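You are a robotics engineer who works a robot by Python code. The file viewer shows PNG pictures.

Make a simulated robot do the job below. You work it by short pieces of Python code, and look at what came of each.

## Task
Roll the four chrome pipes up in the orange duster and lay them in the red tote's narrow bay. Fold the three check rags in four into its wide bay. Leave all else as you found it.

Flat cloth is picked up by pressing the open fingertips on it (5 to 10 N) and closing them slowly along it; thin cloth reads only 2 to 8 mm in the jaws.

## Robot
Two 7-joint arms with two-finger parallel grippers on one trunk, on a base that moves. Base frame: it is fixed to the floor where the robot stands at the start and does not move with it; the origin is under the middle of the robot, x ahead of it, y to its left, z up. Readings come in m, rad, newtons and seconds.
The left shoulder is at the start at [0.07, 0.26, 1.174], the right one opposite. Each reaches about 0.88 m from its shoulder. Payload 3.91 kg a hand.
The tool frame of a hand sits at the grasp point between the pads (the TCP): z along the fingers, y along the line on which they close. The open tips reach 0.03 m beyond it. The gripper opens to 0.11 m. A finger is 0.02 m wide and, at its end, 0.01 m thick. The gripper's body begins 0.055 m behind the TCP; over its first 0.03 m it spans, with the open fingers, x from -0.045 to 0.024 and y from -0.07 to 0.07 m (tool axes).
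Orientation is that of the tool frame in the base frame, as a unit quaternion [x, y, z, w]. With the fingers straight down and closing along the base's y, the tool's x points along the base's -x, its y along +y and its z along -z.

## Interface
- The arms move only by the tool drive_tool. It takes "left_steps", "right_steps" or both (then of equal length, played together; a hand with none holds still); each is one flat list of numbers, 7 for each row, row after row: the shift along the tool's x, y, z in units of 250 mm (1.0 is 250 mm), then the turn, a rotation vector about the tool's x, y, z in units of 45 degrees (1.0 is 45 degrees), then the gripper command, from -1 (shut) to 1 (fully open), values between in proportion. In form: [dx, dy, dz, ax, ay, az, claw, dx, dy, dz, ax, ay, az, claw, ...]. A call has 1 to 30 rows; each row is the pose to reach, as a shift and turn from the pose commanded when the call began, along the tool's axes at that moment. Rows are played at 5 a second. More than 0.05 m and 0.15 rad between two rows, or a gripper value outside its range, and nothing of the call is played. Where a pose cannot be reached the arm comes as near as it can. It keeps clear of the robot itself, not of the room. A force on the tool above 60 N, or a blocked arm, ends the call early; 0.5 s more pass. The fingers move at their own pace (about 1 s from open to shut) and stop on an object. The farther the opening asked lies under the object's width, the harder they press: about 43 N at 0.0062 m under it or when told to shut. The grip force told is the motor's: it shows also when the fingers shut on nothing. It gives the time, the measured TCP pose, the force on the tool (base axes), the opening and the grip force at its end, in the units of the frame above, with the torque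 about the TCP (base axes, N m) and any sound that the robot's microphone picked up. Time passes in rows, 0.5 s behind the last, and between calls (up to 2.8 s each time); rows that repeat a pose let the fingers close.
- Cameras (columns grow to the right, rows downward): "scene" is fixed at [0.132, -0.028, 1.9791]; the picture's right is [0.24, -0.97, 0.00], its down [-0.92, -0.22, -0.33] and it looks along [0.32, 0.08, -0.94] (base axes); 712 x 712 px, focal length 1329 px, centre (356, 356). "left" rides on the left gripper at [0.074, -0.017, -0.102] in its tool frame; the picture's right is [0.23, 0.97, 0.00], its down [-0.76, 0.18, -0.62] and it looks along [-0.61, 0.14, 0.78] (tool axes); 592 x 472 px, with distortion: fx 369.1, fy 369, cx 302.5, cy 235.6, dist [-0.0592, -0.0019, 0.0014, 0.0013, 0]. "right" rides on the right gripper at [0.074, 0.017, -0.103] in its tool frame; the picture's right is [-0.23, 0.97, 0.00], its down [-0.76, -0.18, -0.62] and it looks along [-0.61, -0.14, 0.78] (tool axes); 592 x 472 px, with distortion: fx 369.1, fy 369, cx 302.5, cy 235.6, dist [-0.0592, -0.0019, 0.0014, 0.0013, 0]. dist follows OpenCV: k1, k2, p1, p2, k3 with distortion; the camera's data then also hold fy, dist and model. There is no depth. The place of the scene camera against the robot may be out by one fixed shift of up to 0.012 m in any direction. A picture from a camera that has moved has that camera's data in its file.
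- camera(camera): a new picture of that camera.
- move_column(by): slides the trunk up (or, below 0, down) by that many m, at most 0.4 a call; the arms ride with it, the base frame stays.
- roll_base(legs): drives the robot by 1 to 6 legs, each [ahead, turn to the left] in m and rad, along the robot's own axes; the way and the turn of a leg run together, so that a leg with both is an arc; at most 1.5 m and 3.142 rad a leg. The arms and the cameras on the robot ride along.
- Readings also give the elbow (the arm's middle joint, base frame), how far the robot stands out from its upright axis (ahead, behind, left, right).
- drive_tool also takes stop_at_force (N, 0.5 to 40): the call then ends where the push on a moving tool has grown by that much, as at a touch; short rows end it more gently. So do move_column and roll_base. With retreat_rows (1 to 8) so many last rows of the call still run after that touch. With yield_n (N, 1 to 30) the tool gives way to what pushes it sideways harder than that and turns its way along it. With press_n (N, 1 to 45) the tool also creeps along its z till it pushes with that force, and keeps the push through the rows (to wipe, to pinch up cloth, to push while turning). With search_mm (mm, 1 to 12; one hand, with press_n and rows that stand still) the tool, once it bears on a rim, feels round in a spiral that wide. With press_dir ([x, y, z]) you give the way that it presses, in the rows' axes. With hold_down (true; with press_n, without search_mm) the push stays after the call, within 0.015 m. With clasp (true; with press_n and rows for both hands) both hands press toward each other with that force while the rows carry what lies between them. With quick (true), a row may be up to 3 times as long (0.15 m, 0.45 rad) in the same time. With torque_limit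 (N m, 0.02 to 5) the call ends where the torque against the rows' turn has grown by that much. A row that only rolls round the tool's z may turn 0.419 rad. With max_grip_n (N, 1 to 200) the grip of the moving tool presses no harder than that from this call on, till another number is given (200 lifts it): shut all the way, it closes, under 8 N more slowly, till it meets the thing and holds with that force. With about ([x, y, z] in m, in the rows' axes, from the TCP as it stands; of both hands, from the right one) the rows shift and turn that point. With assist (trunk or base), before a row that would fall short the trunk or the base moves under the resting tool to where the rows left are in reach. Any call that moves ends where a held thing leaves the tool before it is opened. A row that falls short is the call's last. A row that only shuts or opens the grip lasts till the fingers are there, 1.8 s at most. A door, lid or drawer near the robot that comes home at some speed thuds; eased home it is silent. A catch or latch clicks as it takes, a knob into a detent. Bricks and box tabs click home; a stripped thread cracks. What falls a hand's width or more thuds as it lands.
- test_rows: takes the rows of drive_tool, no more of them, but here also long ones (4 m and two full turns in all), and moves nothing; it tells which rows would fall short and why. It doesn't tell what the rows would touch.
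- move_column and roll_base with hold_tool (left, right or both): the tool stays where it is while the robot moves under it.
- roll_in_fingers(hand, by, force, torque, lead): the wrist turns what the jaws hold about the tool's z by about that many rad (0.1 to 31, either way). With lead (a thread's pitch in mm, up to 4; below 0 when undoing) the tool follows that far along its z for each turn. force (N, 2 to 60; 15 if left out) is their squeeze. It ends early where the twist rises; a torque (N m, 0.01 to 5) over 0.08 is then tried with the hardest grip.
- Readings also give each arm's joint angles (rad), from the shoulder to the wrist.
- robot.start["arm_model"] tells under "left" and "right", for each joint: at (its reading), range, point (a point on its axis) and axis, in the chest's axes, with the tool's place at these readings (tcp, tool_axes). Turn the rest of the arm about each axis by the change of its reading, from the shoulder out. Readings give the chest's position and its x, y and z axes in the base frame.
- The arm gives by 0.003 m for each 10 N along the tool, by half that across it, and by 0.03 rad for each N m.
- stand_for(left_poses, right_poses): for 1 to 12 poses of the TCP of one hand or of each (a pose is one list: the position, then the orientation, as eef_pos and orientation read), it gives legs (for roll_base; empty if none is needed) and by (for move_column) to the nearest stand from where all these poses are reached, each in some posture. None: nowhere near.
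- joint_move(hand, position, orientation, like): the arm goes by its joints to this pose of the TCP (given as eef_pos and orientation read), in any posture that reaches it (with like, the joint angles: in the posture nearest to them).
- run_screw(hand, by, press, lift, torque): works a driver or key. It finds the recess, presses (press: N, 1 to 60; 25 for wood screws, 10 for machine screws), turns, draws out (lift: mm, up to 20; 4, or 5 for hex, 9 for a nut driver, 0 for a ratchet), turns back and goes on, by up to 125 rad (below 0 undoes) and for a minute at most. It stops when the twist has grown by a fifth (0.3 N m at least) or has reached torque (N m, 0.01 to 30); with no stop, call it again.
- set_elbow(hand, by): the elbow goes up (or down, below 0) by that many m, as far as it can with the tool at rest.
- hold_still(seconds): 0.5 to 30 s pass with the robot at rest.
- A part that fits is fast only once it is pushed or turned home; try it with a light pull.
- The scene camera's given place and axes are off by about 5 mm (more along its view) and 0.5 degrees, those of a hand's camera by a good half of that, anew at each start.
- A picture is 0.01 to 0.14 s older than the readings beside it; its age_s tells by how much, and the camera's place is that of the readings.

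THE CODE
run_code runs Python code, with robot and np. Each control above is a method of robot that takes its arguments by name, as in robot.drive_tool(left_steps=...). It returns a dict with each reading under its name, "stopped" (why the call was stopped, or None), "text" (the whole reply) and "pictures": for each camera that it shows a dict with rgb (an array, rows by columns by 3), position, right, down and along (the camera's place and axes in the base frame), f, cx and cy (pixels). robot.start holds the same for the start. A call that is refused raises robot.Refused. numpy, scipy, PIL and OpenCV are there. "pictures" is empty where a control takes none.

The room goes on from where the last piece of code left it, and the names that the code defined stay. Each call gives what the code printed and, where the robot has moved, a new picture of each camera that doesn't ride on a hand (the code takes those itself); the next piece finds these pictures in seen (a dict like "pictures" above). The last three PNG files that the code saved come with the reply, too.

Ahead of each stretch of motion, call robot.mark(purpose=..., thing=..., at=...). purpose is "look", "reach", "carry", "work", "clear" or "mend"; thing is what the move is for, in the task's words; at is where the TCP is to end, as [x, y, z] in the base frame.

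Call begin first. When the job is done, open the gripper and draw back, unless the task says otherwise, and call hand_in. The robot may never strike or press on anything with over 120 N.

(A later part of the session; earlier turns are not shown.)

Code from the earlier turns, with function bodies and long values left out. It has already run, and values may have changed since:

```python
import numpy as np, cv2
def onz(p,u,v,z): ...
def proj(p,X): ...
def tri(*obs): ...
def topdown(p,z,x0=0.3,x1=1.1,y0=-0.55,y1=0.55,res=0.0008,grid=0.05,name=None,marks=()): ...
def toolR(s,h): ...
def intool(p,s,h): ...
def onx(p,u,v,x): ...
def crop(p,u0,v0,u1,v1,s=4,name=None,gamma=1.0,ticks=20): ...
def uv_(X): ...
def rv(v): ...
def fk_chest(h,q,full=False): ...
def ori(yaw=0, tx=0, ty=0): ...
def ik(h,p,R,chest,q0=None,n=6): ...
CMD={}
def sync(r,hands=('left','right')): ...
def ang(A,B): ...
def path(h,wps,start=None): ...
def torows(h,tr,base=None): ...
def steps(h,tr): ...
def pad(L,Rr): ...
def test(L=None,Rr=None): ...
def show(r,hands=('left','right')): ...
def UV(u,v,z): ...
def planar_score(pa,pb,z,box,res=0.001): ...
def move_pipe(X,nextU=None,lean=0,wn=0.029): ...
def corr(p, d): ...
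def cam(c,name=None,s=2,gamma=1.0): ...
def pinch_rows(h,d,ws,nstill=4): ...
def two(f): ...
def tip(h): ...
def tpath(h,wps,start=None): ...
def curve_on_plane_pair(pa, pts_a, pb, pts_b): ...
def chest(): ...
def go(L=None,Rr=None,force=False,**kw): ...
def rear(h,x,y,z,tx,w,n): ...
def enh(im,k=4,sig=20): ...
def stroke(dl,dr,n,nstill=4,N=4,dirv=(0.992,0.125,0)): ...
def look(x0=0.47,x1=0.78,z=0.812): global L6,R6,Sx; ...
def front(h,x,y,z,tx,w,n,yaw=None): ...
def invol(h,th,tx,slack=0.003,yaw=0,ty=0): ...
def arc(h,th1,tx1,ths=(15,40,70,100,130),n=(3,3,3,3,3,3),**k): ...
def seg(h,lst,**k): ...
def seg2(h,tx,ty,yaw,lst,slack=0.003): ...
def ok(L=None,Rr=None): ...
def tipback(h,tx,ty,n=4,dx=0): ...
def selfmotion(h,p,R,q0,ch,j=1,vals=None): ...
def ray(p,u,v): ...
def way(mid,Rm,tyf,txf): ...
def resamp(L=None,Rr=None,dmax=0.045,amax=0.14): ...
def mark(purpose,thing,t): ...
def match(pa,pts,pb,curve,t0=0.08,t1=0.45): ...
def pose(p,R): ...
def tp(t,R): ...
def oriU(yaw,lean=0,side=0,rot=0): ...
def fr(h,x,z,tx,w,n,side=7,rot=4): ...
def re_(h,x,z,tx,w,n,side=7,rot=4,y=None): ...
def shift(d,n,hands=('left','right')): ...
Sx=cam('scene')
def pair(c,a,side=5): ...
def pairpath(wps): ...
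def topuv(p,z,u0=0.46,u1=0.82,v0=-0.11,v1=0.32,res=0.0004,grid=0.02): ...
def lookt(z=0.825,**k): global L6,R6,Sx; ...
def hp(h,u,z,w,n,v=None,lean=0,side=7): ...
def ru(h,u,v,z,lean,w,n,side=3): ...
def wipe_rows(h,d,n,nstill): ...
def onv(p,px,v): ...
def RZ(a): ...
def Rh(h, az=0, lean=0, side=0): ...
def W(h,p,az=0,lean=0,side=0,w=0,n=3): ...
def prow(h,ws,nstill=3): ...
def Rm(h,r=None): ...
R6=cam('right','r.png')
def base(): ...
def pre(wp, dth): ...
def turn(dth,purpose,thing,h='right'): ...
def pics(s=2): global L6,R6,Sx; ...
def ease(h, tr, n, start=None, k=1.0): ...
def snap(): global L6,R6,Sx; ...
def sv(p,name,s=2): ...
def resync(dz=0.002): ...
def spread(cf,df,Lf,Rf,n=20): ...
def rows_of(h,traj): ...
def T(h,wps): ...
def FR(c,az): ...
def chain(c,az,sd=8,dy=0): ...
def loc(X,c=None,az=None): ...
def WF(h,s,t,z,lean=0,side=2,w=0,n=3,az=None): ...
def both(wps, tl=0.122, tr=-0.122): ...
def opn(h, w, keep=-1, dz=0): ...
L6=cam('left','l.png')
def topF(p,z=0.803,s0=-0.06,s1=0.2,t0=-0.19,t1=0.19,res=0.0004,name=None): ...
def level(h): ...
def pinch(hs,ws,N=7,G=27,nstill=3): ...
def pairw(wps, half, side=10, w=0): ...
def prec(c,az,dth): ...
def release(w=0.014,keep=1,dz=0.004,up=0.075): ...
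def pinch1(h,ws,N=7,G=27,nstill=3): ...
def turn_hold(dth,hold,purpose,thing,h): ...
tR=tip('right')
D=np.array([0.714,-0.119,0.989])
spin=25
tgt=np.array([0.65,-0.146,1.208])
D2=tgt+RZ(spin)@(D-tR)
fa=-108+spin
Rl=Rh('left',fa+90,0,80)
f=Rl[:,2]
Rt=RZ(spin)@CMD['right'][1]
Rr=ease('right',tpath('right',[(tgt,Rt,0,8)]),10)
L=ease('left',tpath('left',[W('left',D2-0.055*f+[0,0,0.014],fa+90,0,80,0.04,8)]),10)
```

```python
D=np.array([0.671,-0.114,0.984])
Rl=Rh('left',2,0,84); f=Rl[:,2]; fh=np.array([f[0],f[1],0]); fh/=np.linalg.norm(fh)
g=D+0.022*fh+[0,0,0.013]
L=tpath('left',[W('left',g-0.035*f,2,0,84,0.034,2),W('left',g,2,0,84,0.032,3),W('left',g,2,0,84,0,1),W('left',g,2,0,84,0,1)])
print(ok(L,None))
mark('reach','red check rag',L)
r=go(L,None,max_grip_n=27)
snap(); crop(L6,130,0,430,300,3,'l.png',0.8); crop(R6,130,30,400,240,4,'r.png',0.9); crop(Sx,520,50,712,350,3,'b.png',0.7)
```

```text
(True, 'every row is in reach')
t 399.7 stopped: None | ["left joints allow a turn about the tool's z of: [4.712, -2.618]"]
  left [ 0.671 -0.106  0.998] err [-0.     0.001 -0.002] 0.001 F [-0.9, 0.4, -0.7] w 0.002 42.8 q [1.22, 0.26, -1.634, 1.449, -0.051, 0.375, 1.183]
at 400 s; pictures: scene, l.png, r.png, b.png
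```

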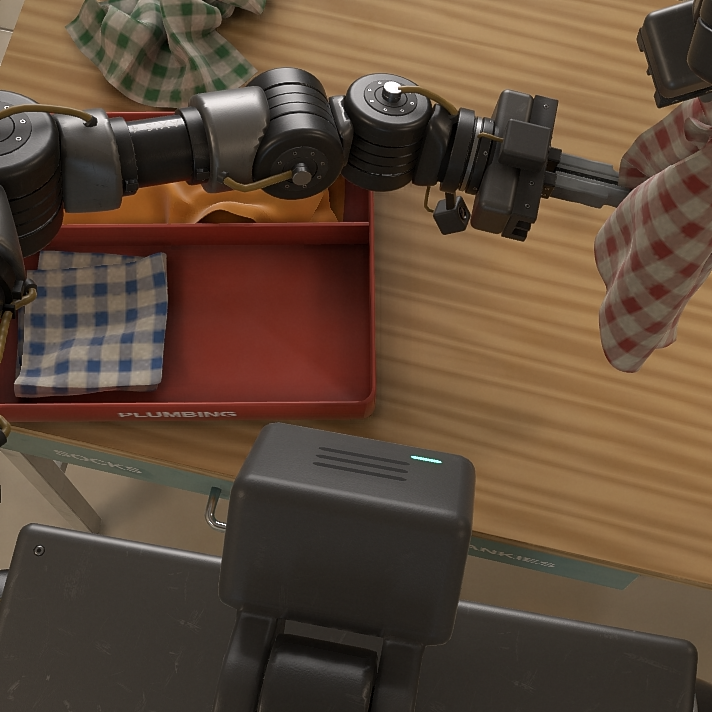

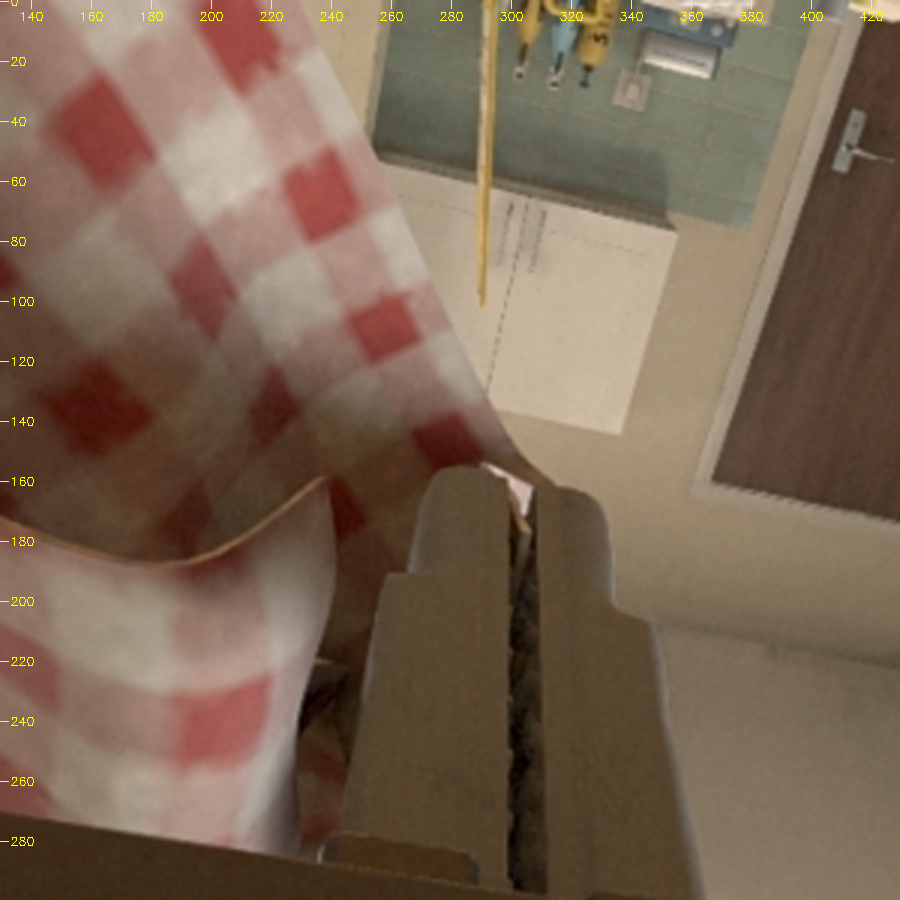

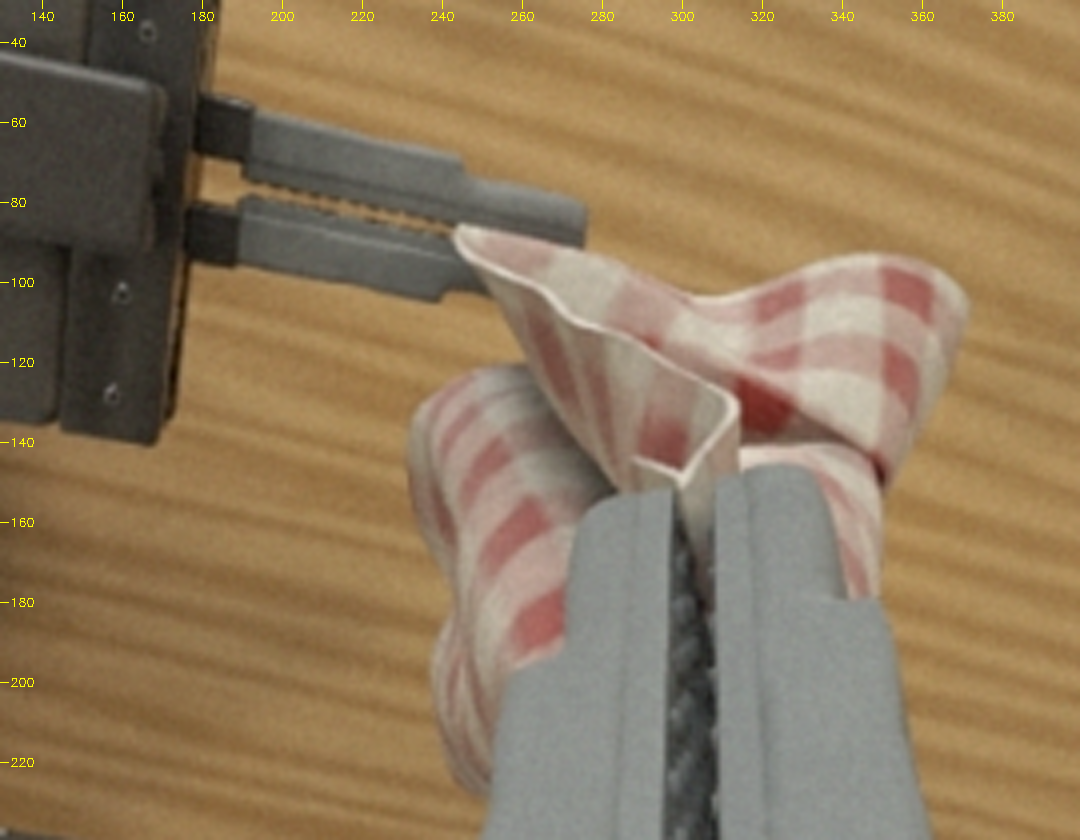

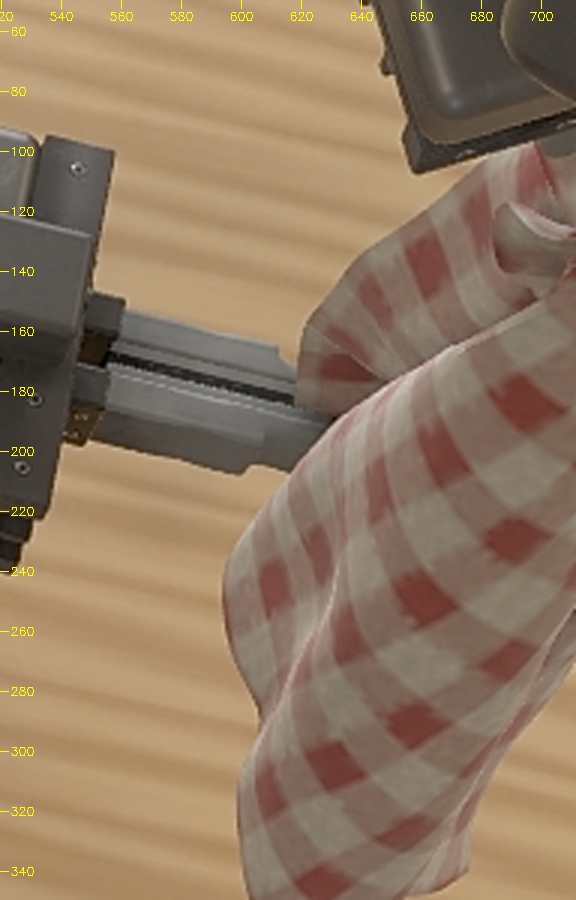

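```python
a=np.array([0.635,-0.055,1.21]); b=np.array([0.625,-0.145,1.035])
L,Rr=spread((a+b)/2,a-b,Rh('left',0,10,-12),Rh('right',20,25,35),n=24)
print([round(float(np.linalg.norm((l[0]+0.03*l[1][:,2])-(r_[0]+0.03*r_[1][:,2]))),3) for l,r_ in zip(L,Rr)][::3])
print(ok(L,Rr),steps('left',L),steps('right',Rr))
```

```text
[0.212, 0.212, 0.212, 0.21, 0.207, 0.203, 0.2, 0.198]
(False, "left hand would fall short: row 20, 21, 22, 23, 24 (row 20: the arm would meet the robot's body; short by 0.009 m and 0.052 rad; no clear posture reaches the last pose from here; it does with the tool turned by [-0.349, -0.367, -0.14] rad about the base axes; with assist the robot looks for a place from which the rows are in reach)") (np.float64(0.0228), np.float64(0.118)) (np.float64(0.0181), np.float64(0.128))
at 400 s; pictures: scene
```

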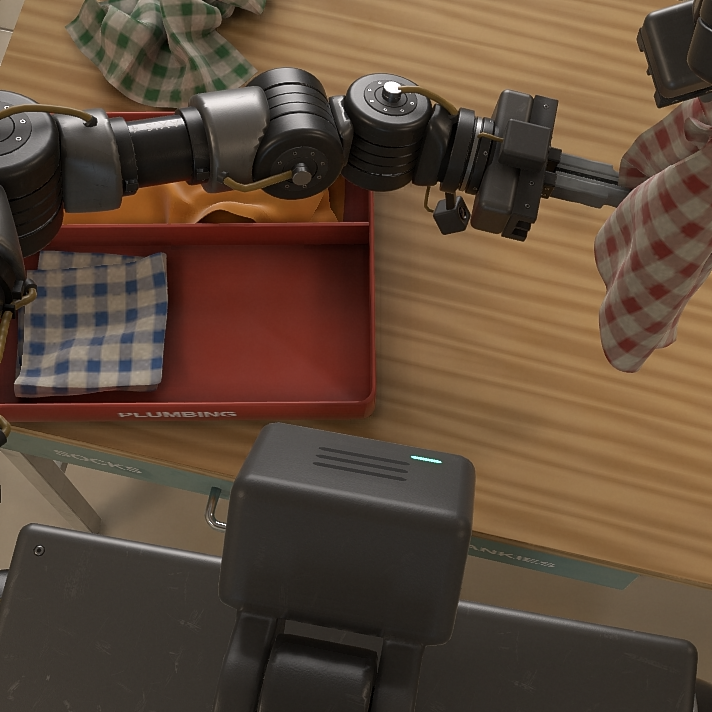

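```python
for ax,ay,ln,sd in [(0.66,0.0,10,-12),(0.66,0.0,10,-5),(0.66,0.01,5,0),(0.68,0.01,18,-8)]:
    a=np.array([ax,ay,1.215]); b=a+[-0.01,-0.09,-0.175]
    L,Rr=spread((a+b)/2,a-b,Rh('left',0,ln,sd),Rh('right',20,25,35),n=24)
    print(ax,ay,ln,sd,ok(L,Rr)[1][:150])
```

```text
0.66 0.0 10 -12 left hand would fall short: row 22, 23, 24 (row 22: the arm would meet the robot's body; short by 0.007 m and 0.052 rad; no clear posture reaches the 
0.66 0.0 10 -5 every row is in reach
0.66 0.01 5 0 every row is in reach
0.68 0.01 18 -8 every row is in reach
at 400 s; pictures: scene
```

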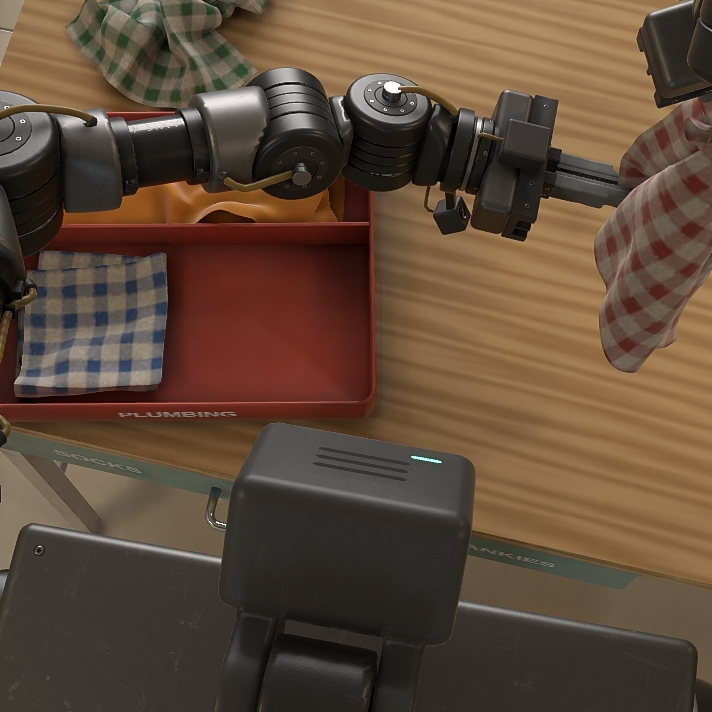

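```python
a=np.array([0.66,0.0,1.215]); b=a+[-0.01,-0.08,-0.18]
L,Rr=spread((a+b)/2,a-b,Rh('left',0,10,-5),Rh('right',20,25,35),n=24)
mark('work','red check rag',L)
r=go(L,Rr)
snap(); sv(L6,'l.png'); sv(R6,'r.png')
```

```text
t 405.0 stopped: None | ["left joints allow a turn about the tool's z of: [0.524, -1.745]", "right joints allow a turn about the tool's z of: [2.094, -4.014]"]
  left [ 0.654 -0.003  1.241] err [-0.001 -0.001 -0.004] 0.005 F [-1.0, -1.4, -6.4] w 0.002 26.1 q [2.45, -0.257, -2.112, 1.218, -1.229, 0.869, 1.337]
  right [ 0.646 -0.099  1.058] err [-0.     0.     0.001] 0.015 F [-0.1, 1.6, 6.5] w 0.0025 26.2 q [1.897, 0.766, -1.95, 2.035, -0.576, 0.154, 0.934]
at 407 s; pictures: scene, l.png, r.png
```

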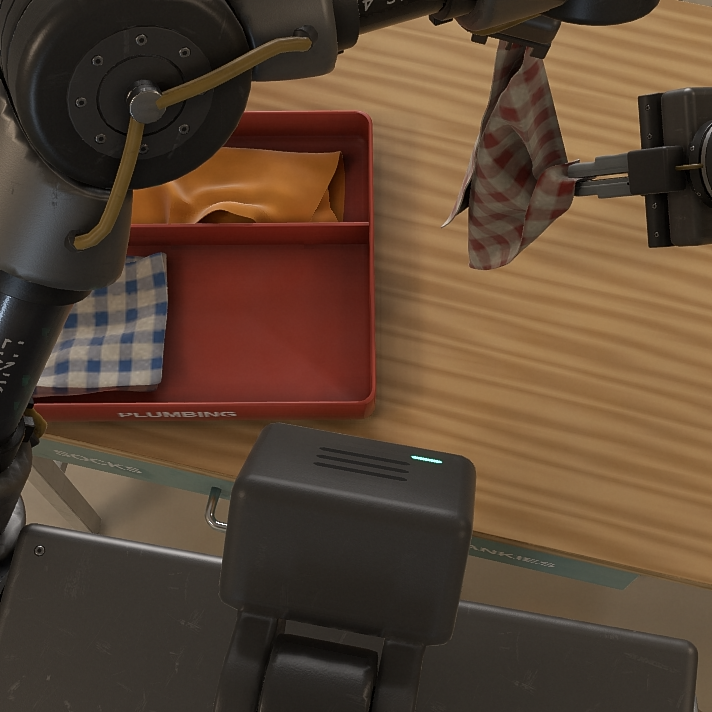

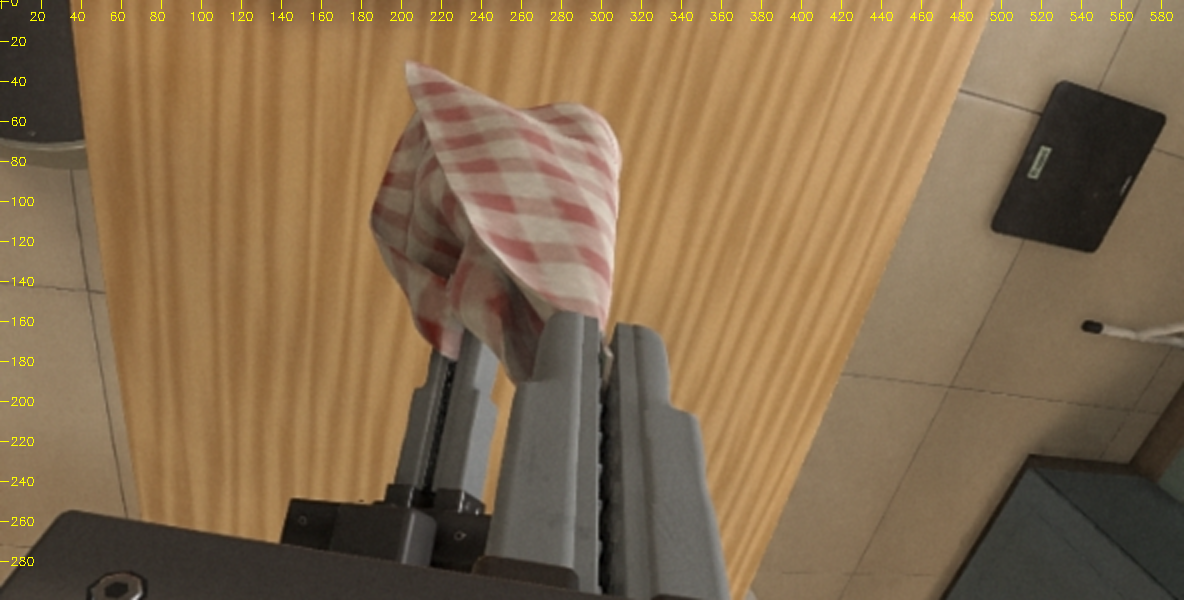

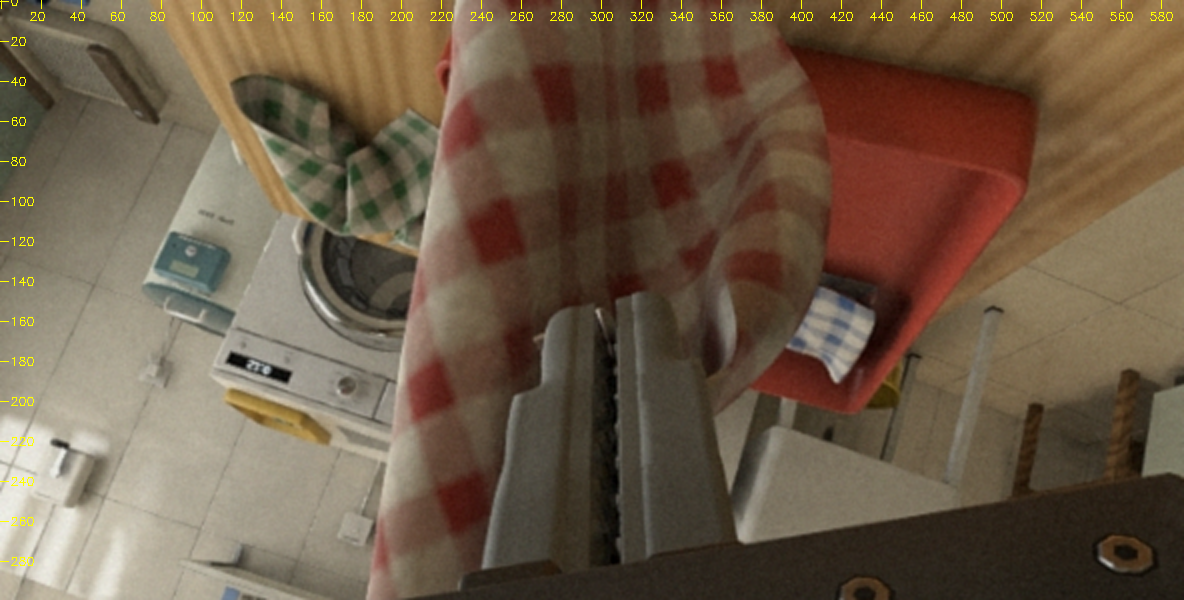

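```python
t=tip('right'); R0=CMD['right'][1]
Rr=tpath('right',[(t+[0,0.003,0.016],R0,0,2),(t+[0,0.003,0.016],R0,0.035,1),(t+[0,0.003,0.016],R0,0.035,1),(t+[0,-0.025,0.012],R0,0.04,2),W('right',[0.645,-0.15,1.01],0,0,78,0.04,8)])
print(ok(None,Rr),steps('right',Rr))
mark('reach','red check rag',Rr)
r=go(None,Rr)
snap(); sv(L6,'l.png'); sv(R6,'r.png')
```

```text
(True, 'every row is in reach') (np.float64(0.0164), np.float64(0.153))
Traceback (most recent call last):
  File "code185", line 5, in <module>
    r=go(None,Rr)
  File "code29", line 8, in go
    s_=steps(h,t);assert kw.get('quick') or (s_[0]<=0.05 and s_[1]<=0.1501),(h,s_)
                         ^^^^^^^^^^^^^^^^^^^^^^^^^^^^^^^^^^^^^^^^^^^^^^^^^^
AssertionError: ('right', (np.float64(0.0164), np.float64(0.153)))
at 408 s; pictures: scene
```

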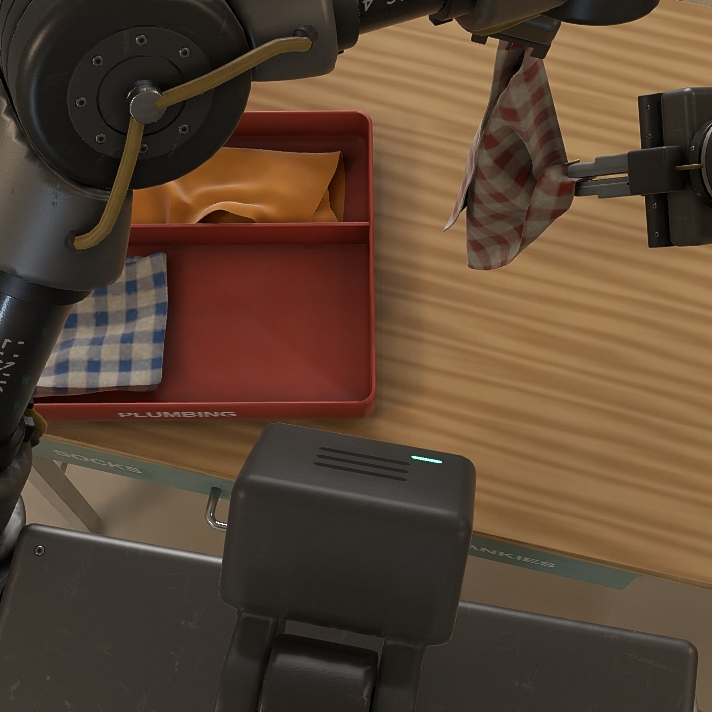

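```python
Rr=tpath('right',[(t+[0,0.003,0.016],R0,0,2),(t+[0,0.003,0.016],R0,0.035,1),(t+[0,0.003,0.016],R0,0.035,1),(t+[0,-0.025,0.012],R0,0.04,2),W('right',[0.645,-0.15,1.01],0,0,78,0.04,9)])
mark('reach','red check rag',Rr)
r=go(None,Rr)
snap(); sv(L6,'l.png'); sv(R6,'r.png')
```

```text
t 411.9 stopped: None | ["right joints allow a turn about the tool's z of: [1.92, -4.363]"]
  right [ 0.644 -0.18   1.014] err [-0.001 -0.    -0.002] 0.004 F [-0.2, 0.1, 1.0] w 0.0394 0.0 q [1.408, 1.058, -1.841, 1.806, -0.049, 0.695, 1.15]
at 414 s; pictures: scene, l.png, r.png
```

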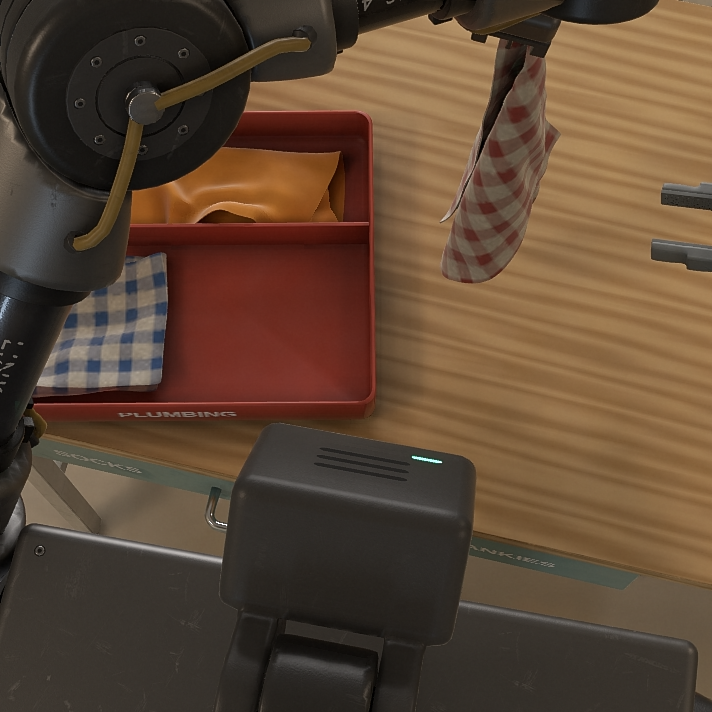

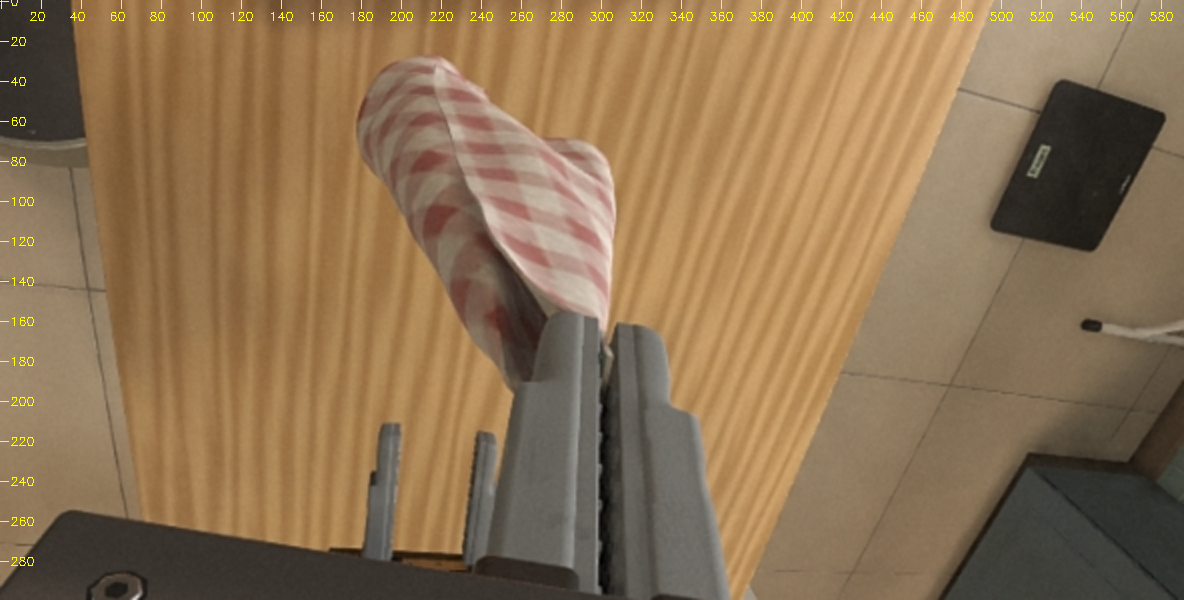

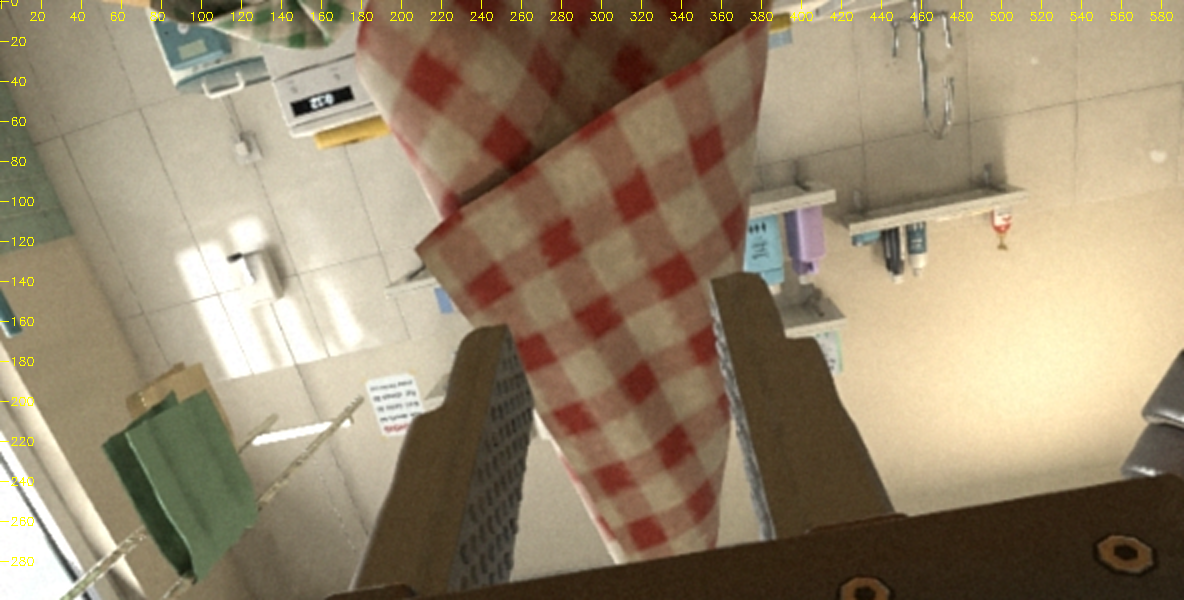

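```python
crop(Sx,430,30,590,300,4,'b.png',0.7); crop(R6,170,0,400,240,4,'r.png',0.9)
print(tri((R6,206.5,123.5),(Sx,560.5,133)), tip('left'))
```

```text
(array([ 0.706, -0.064,  0.987]), [0.0008, 0.0008]) [ 0.66  -0.     1.215]
at 414 s; pictures: b.png, r.png
```

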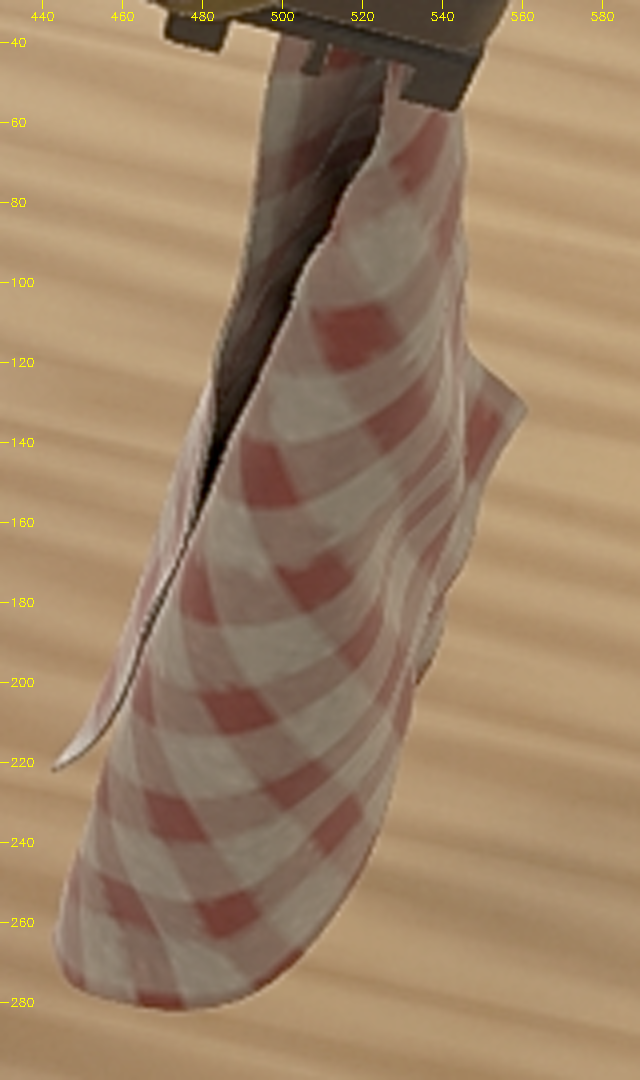

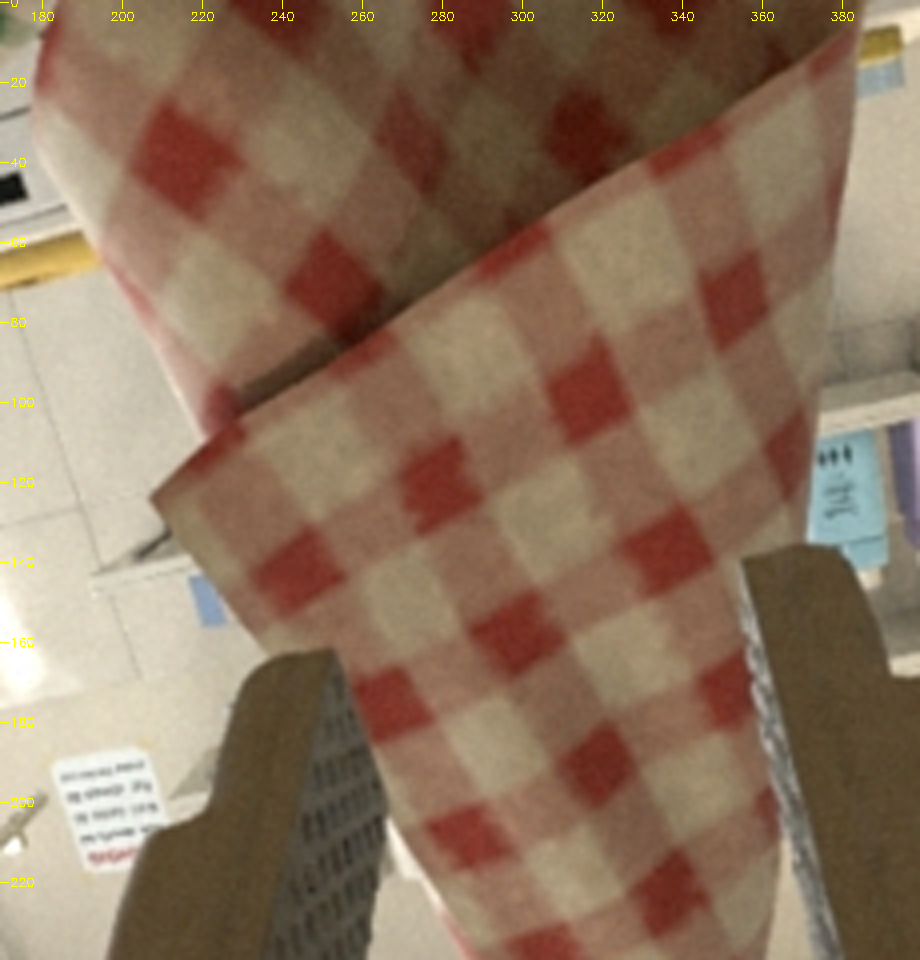

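```python
import cv2
def flap(p,obj,px):
    D_=np.array([ray(p,*q) for q in px]); Rc=np.array([p['right'],p['down'],p['along']])
    n=(Rc@D_.T).T; n=n[:,:2]/n[:,2:]
    O=np.c_[np.array(obj,float),np.zeros(len(obj))]
    _,rv_,tv,err=cv2.solvePnPGeneric(O,n.reshape(-1,1,2),np.eye(3),None,flags=cv2.SOLVEPNP_IPPE)
    for a,b,e in zip(rv_,tv,err.ravel()):
        Rw=Rc.T@cv2.Rodrigues(a)[0]; print(np.array(p['position'])+Rc.T@b.ravel(),'u',Rw[:,0],'az %.0f'%np.degrees(np.arctan2(Rw[1,0],Rw[0,0])),'v',Rw[:,1],round(e*369,2))
flap(R6,[(0,0),(0.0125,0.002),(0.0425,0.002),(0.0725,0.002),(0.0125,0.028),(0.0425,0.028),(0.0725,0.028),(0.0125,0.058),(0.0425,0.058)],[(206.5,123.5),(222,112),(260,88),(298,61),(244,142),(279,120),(316,98),(267,175),(299,159)])
print(tri((R6,244,142),(Sx,548,134)),tri((R6,260,88),(Sx,547,168)),tri((R6,298,61),(Sx,535,195)))
```

```text
Traceback (most recent call last):
  File "code188", line 9, in <module>
    flap(R6,[(0,0),(0.0125,0.002),(0.0425,0.002),(0.0725,0.002),(0.0125,0.028),(0.0425,0.028),(0.0725,0.028),(0.0125,0.058),(0.0425,0.058)],[(206.5,123.5),(222,112),(260,88),(298,61),(244,142),(279,120),(316,98),(267,175),(299,159)])
    ~~~~^^^^^^^^^^^^^^^^^^^^^^^^^^^^^^^^^^^^^^^^^^^^^^^^^^^^^^^^^^^^^^^^^^^^^^^^^^^^^^^^^^^^^^^^^^^^^^^^^^^^^^^^^^^^^^^^^^^^^^^^^^^^^^^^^^^^^^^^^^^^^^^^^^^^^^^^^^^^^^^^^^^^^^^^^^^^^^^^^^^^^^^^^^^^^^^^^^^^^^^^^^^^^^^^^^^^^^^^^^^^^^^^^
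  File "code188", line 4, in flap
    n=(Rc@D_.T).T; n=n[:,:2]/n[:,2:]
       ~~^~~~~
ValueError: matmul: Input operand 1 has a mismatch in its core dimension 0, with gufunc signature (n?,k),(k,m?)->(n?,m?) (size 2 is different from 3)
at 414 s; pictures: none, as the robot has not moved
```

```python
def flap(p,obj,px):
    D_=np.array([ray(p,*q)[1] for q in px]); Rc=np.array([p['right'],p['down'],p['along']])
    n=(Rc@D_.T).T; n=np.ascontiguousarray(n[:,:2]/n[:,2:])
    O=np.c_[np.array(obj,float),np.zeros(len(obj))]
    _,rv_,tv,err=cv2.solvePnPGeneric(O,n.reshape(-1,1,2),np.eye(3),None,flags=cv2.SOLVEPNP_IPPE)
    for a,b,e in zip(rv_,tv,err.ravel()):
        Rw=Rc.T@cv2.Rodrigues(a)[0]; print(np.array(p['position'])+Rc.T@b.ravel(),'u',Rw[:,0],'az %.0f'%np.degrees(np.arctan2(Rw[1,0],Rw[0,0])),'v',Rw[:,1],round(e*369,2))
flap(R6,[(0,0),(0.0125,0.002),(0.0425,0.002),(0.0725,0.002),(0.0125,0.028),(0.0425,0.028),(0.0725,0.028),(0.0125,0.058),(0.0425,0.058)],[(206.5,123.5),(222,112),(260,88),(298,61),(244,142),(279,120),(316,98),(267,175),(299,159)])
print(tri((R6,244,142),(Sx,548,134)),tri((R6,260,88),(Sx,547,168)),tri((R6,298,61),(Sx,535,195)))
```

```text
[ 0.713 -0.038  0.987] u [-0.927  0.214 -0.307] az 167 v [-0.3    0.066  0.952] 1.72
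[ 0.715 -0.032  0.987] u [-0.93   0.199 -0.309] az 168 v [-0.347 -0.199  0.916] 2.06
(array([ 0.69 , -0.053,  1.006]), [0.0022, 0.0022]) (array([ 0.672, -0.059,  0.977]), [0.0048, 0.0048]) (array([ 0.648, -0.055,  0.968]), [0.0063, 0.0063])
at 414 s; pictures: none, as the robot has not moved
```

```python
tL=tip('left'); A_=np.array([0.706,-0.062,0.987])
def cand(spin,tgt,ln,sd,n=14):
    tgt=np.array(tgt); A2_=tgt+RZ(spin)@(A_-tL); az=170+spin-90
    Rr_=Rh('right',az,0,74); f=Rr_[:,2]
    L=ease('left',tpath('left',[W('left',tgt,spin,ln,sd,0,8)]),n)
    Rr=ease('right',tpath('right',[W('right',A2_-0.055*f+[0,0,0.01],az,0,74,0.038,8)]),n)
    R2=Rr+tpath('right',[W('right',A2_+0.025*f+[0,0,0.01],az,0,74,0.038,3)],start=Rr[-1])
    return L,Rr,ok(L+[L[-1]]*3,R2),A2_
for spin,tgt,ln,sd in [(-60,[0.66,0.0,1.215],10,-5),(-60,[0.66,0.0,1.215],10,8),(-65,[0.66,0.0,1.215],3,10),(-70,[0.66,0.01,1.215],0,12)]:
    o=cand(spin,tgt,ln,sd); print(spin,tgt,ln,sd,o[3],o[2][1][:260])
```

```text
-60 [0.66, 0.0, 1.215] 10 -5 [ 0.629 -0.071  0.987] every row is in reach
-60 [0.66, 0.0, 1.215] 10 8 [ 0.629 -0.071  0.987] every row is in reach
-65 [0.66, 0.0, 1.215] 3 10 [ 0.623 -0.068  0.987] every row is in reach
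-70 [0.66, 0.01, 1.215] 0 12 [ 0.617 -0.054  0.987] every row is in reach
at 415 s; pictures: scene
```

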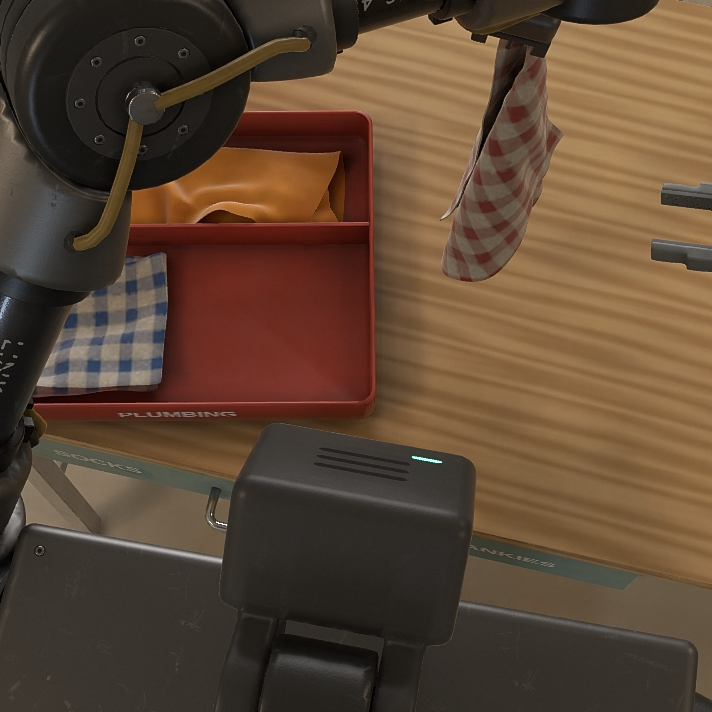

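```python
L,Rr,o,A2_=cand(-55,[0.66,0.0,1.215],10,-5,n=14); print(o,steps('left',L),steps('right',Rr))
mark('reach','red check rag',Rr)
r=go(L,Rr)
snap(); crop(Sx,430,30,680,320,4,'b.png',0.7); crop(R6,170,0,450,280,4,'r.png',0.9); sv(L6,'l.png')
print(A2_,[proj(p,A2_) for p in (L6,R6,Sx)])
```

```text
(True, 'every row is in reach') (np.float64(0.0009), np.float64(0.153)) (np.float64(0.0065), np.float64(0.07))
Traceback (most recent call last):
  File "code191", line 3, in <module>
    r=go(L,Rr)
  File "code29", line 8, in go
    s_=steps(h,t);assert kw.get('quick') or (s_[0]<=0.05 and s_[1]<=0.1501),(h,s_)
                         ^^^^^^^^^^^^^^^^^^^^^^^^^^^^^^^^^^^^^^^^^^^^^^^^^^
AssertionError: ('left', (np.float64(0.0009), np.float64(0.153)))
at 415 s; pictures: scene
```

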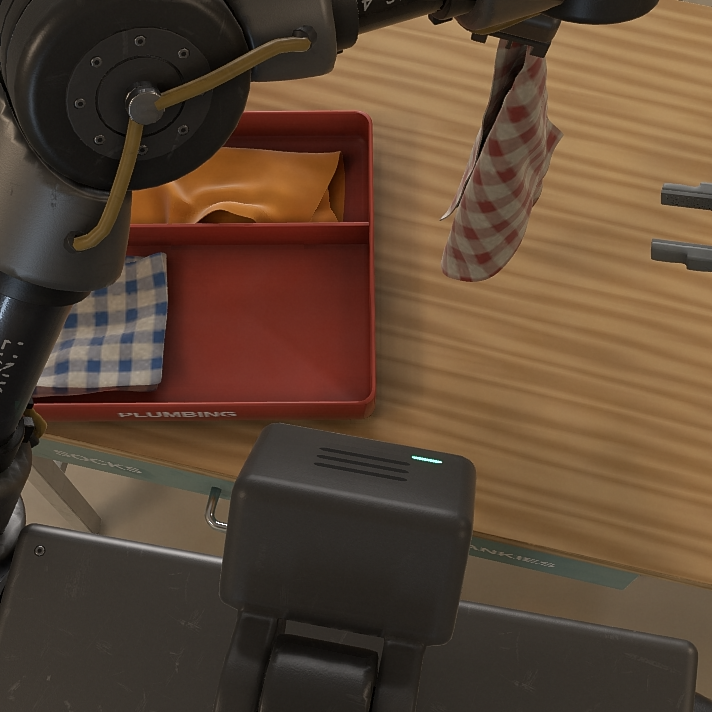

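```python
L,Rr,o,A2_=cand(-55,[0.66,0.0,1.215],10,-5,n=16); print(o,steps('left',L),steps('right',Rr))
mark('reach','red check rag',Rr)
r=go(L,Rr)
snap(); crop(Sx,430,30,680,320,4,'b.png',0.7); crop(R6,170,0,450,280,4,'r.png',0.9); sv(L6,'l.png')
print(A2_,[proj(p,A2_) for p in (L6,R6,Sx)])
```

```text
(True, 'every row is in reach') (np.float64(0.0008), np.float64(0.134)) (np.float64(0.0057), np.float64(0.062))
t 418.2 stopped: None | ["left joints allow a turn about the tool's z of: [4.014, -2.618]", "right joints allow a turn about the tool's z of: [2.618, -4.538]"]
  left [0.654 0.002 1.242] err [-0.    -0.001 -0.002] 0.007 F [-0.8, 0.1, -1.0] w 0.002 26.1 q [2.477, -0.099, -2.121, 1.405, -0.925, 0.824, 0.606]
  right [ 0.67  -0.147  1.018] err [-0.001 -0.    -0.002] 0.005 F [-0.1, 0.0, 0.6] w 0.0394 0.1 q [1.56, 0.749, -1.962, 1.433, -0.243, 1.173, 0.988]
[ 0.636 -0.073  0.987] [array([[291.37, 139.39]]), array([[299.181, 111.013]]), array([[555.081, 210.064]])]
at 418 s; pictures: scene, b.png, r.png, l.png
```

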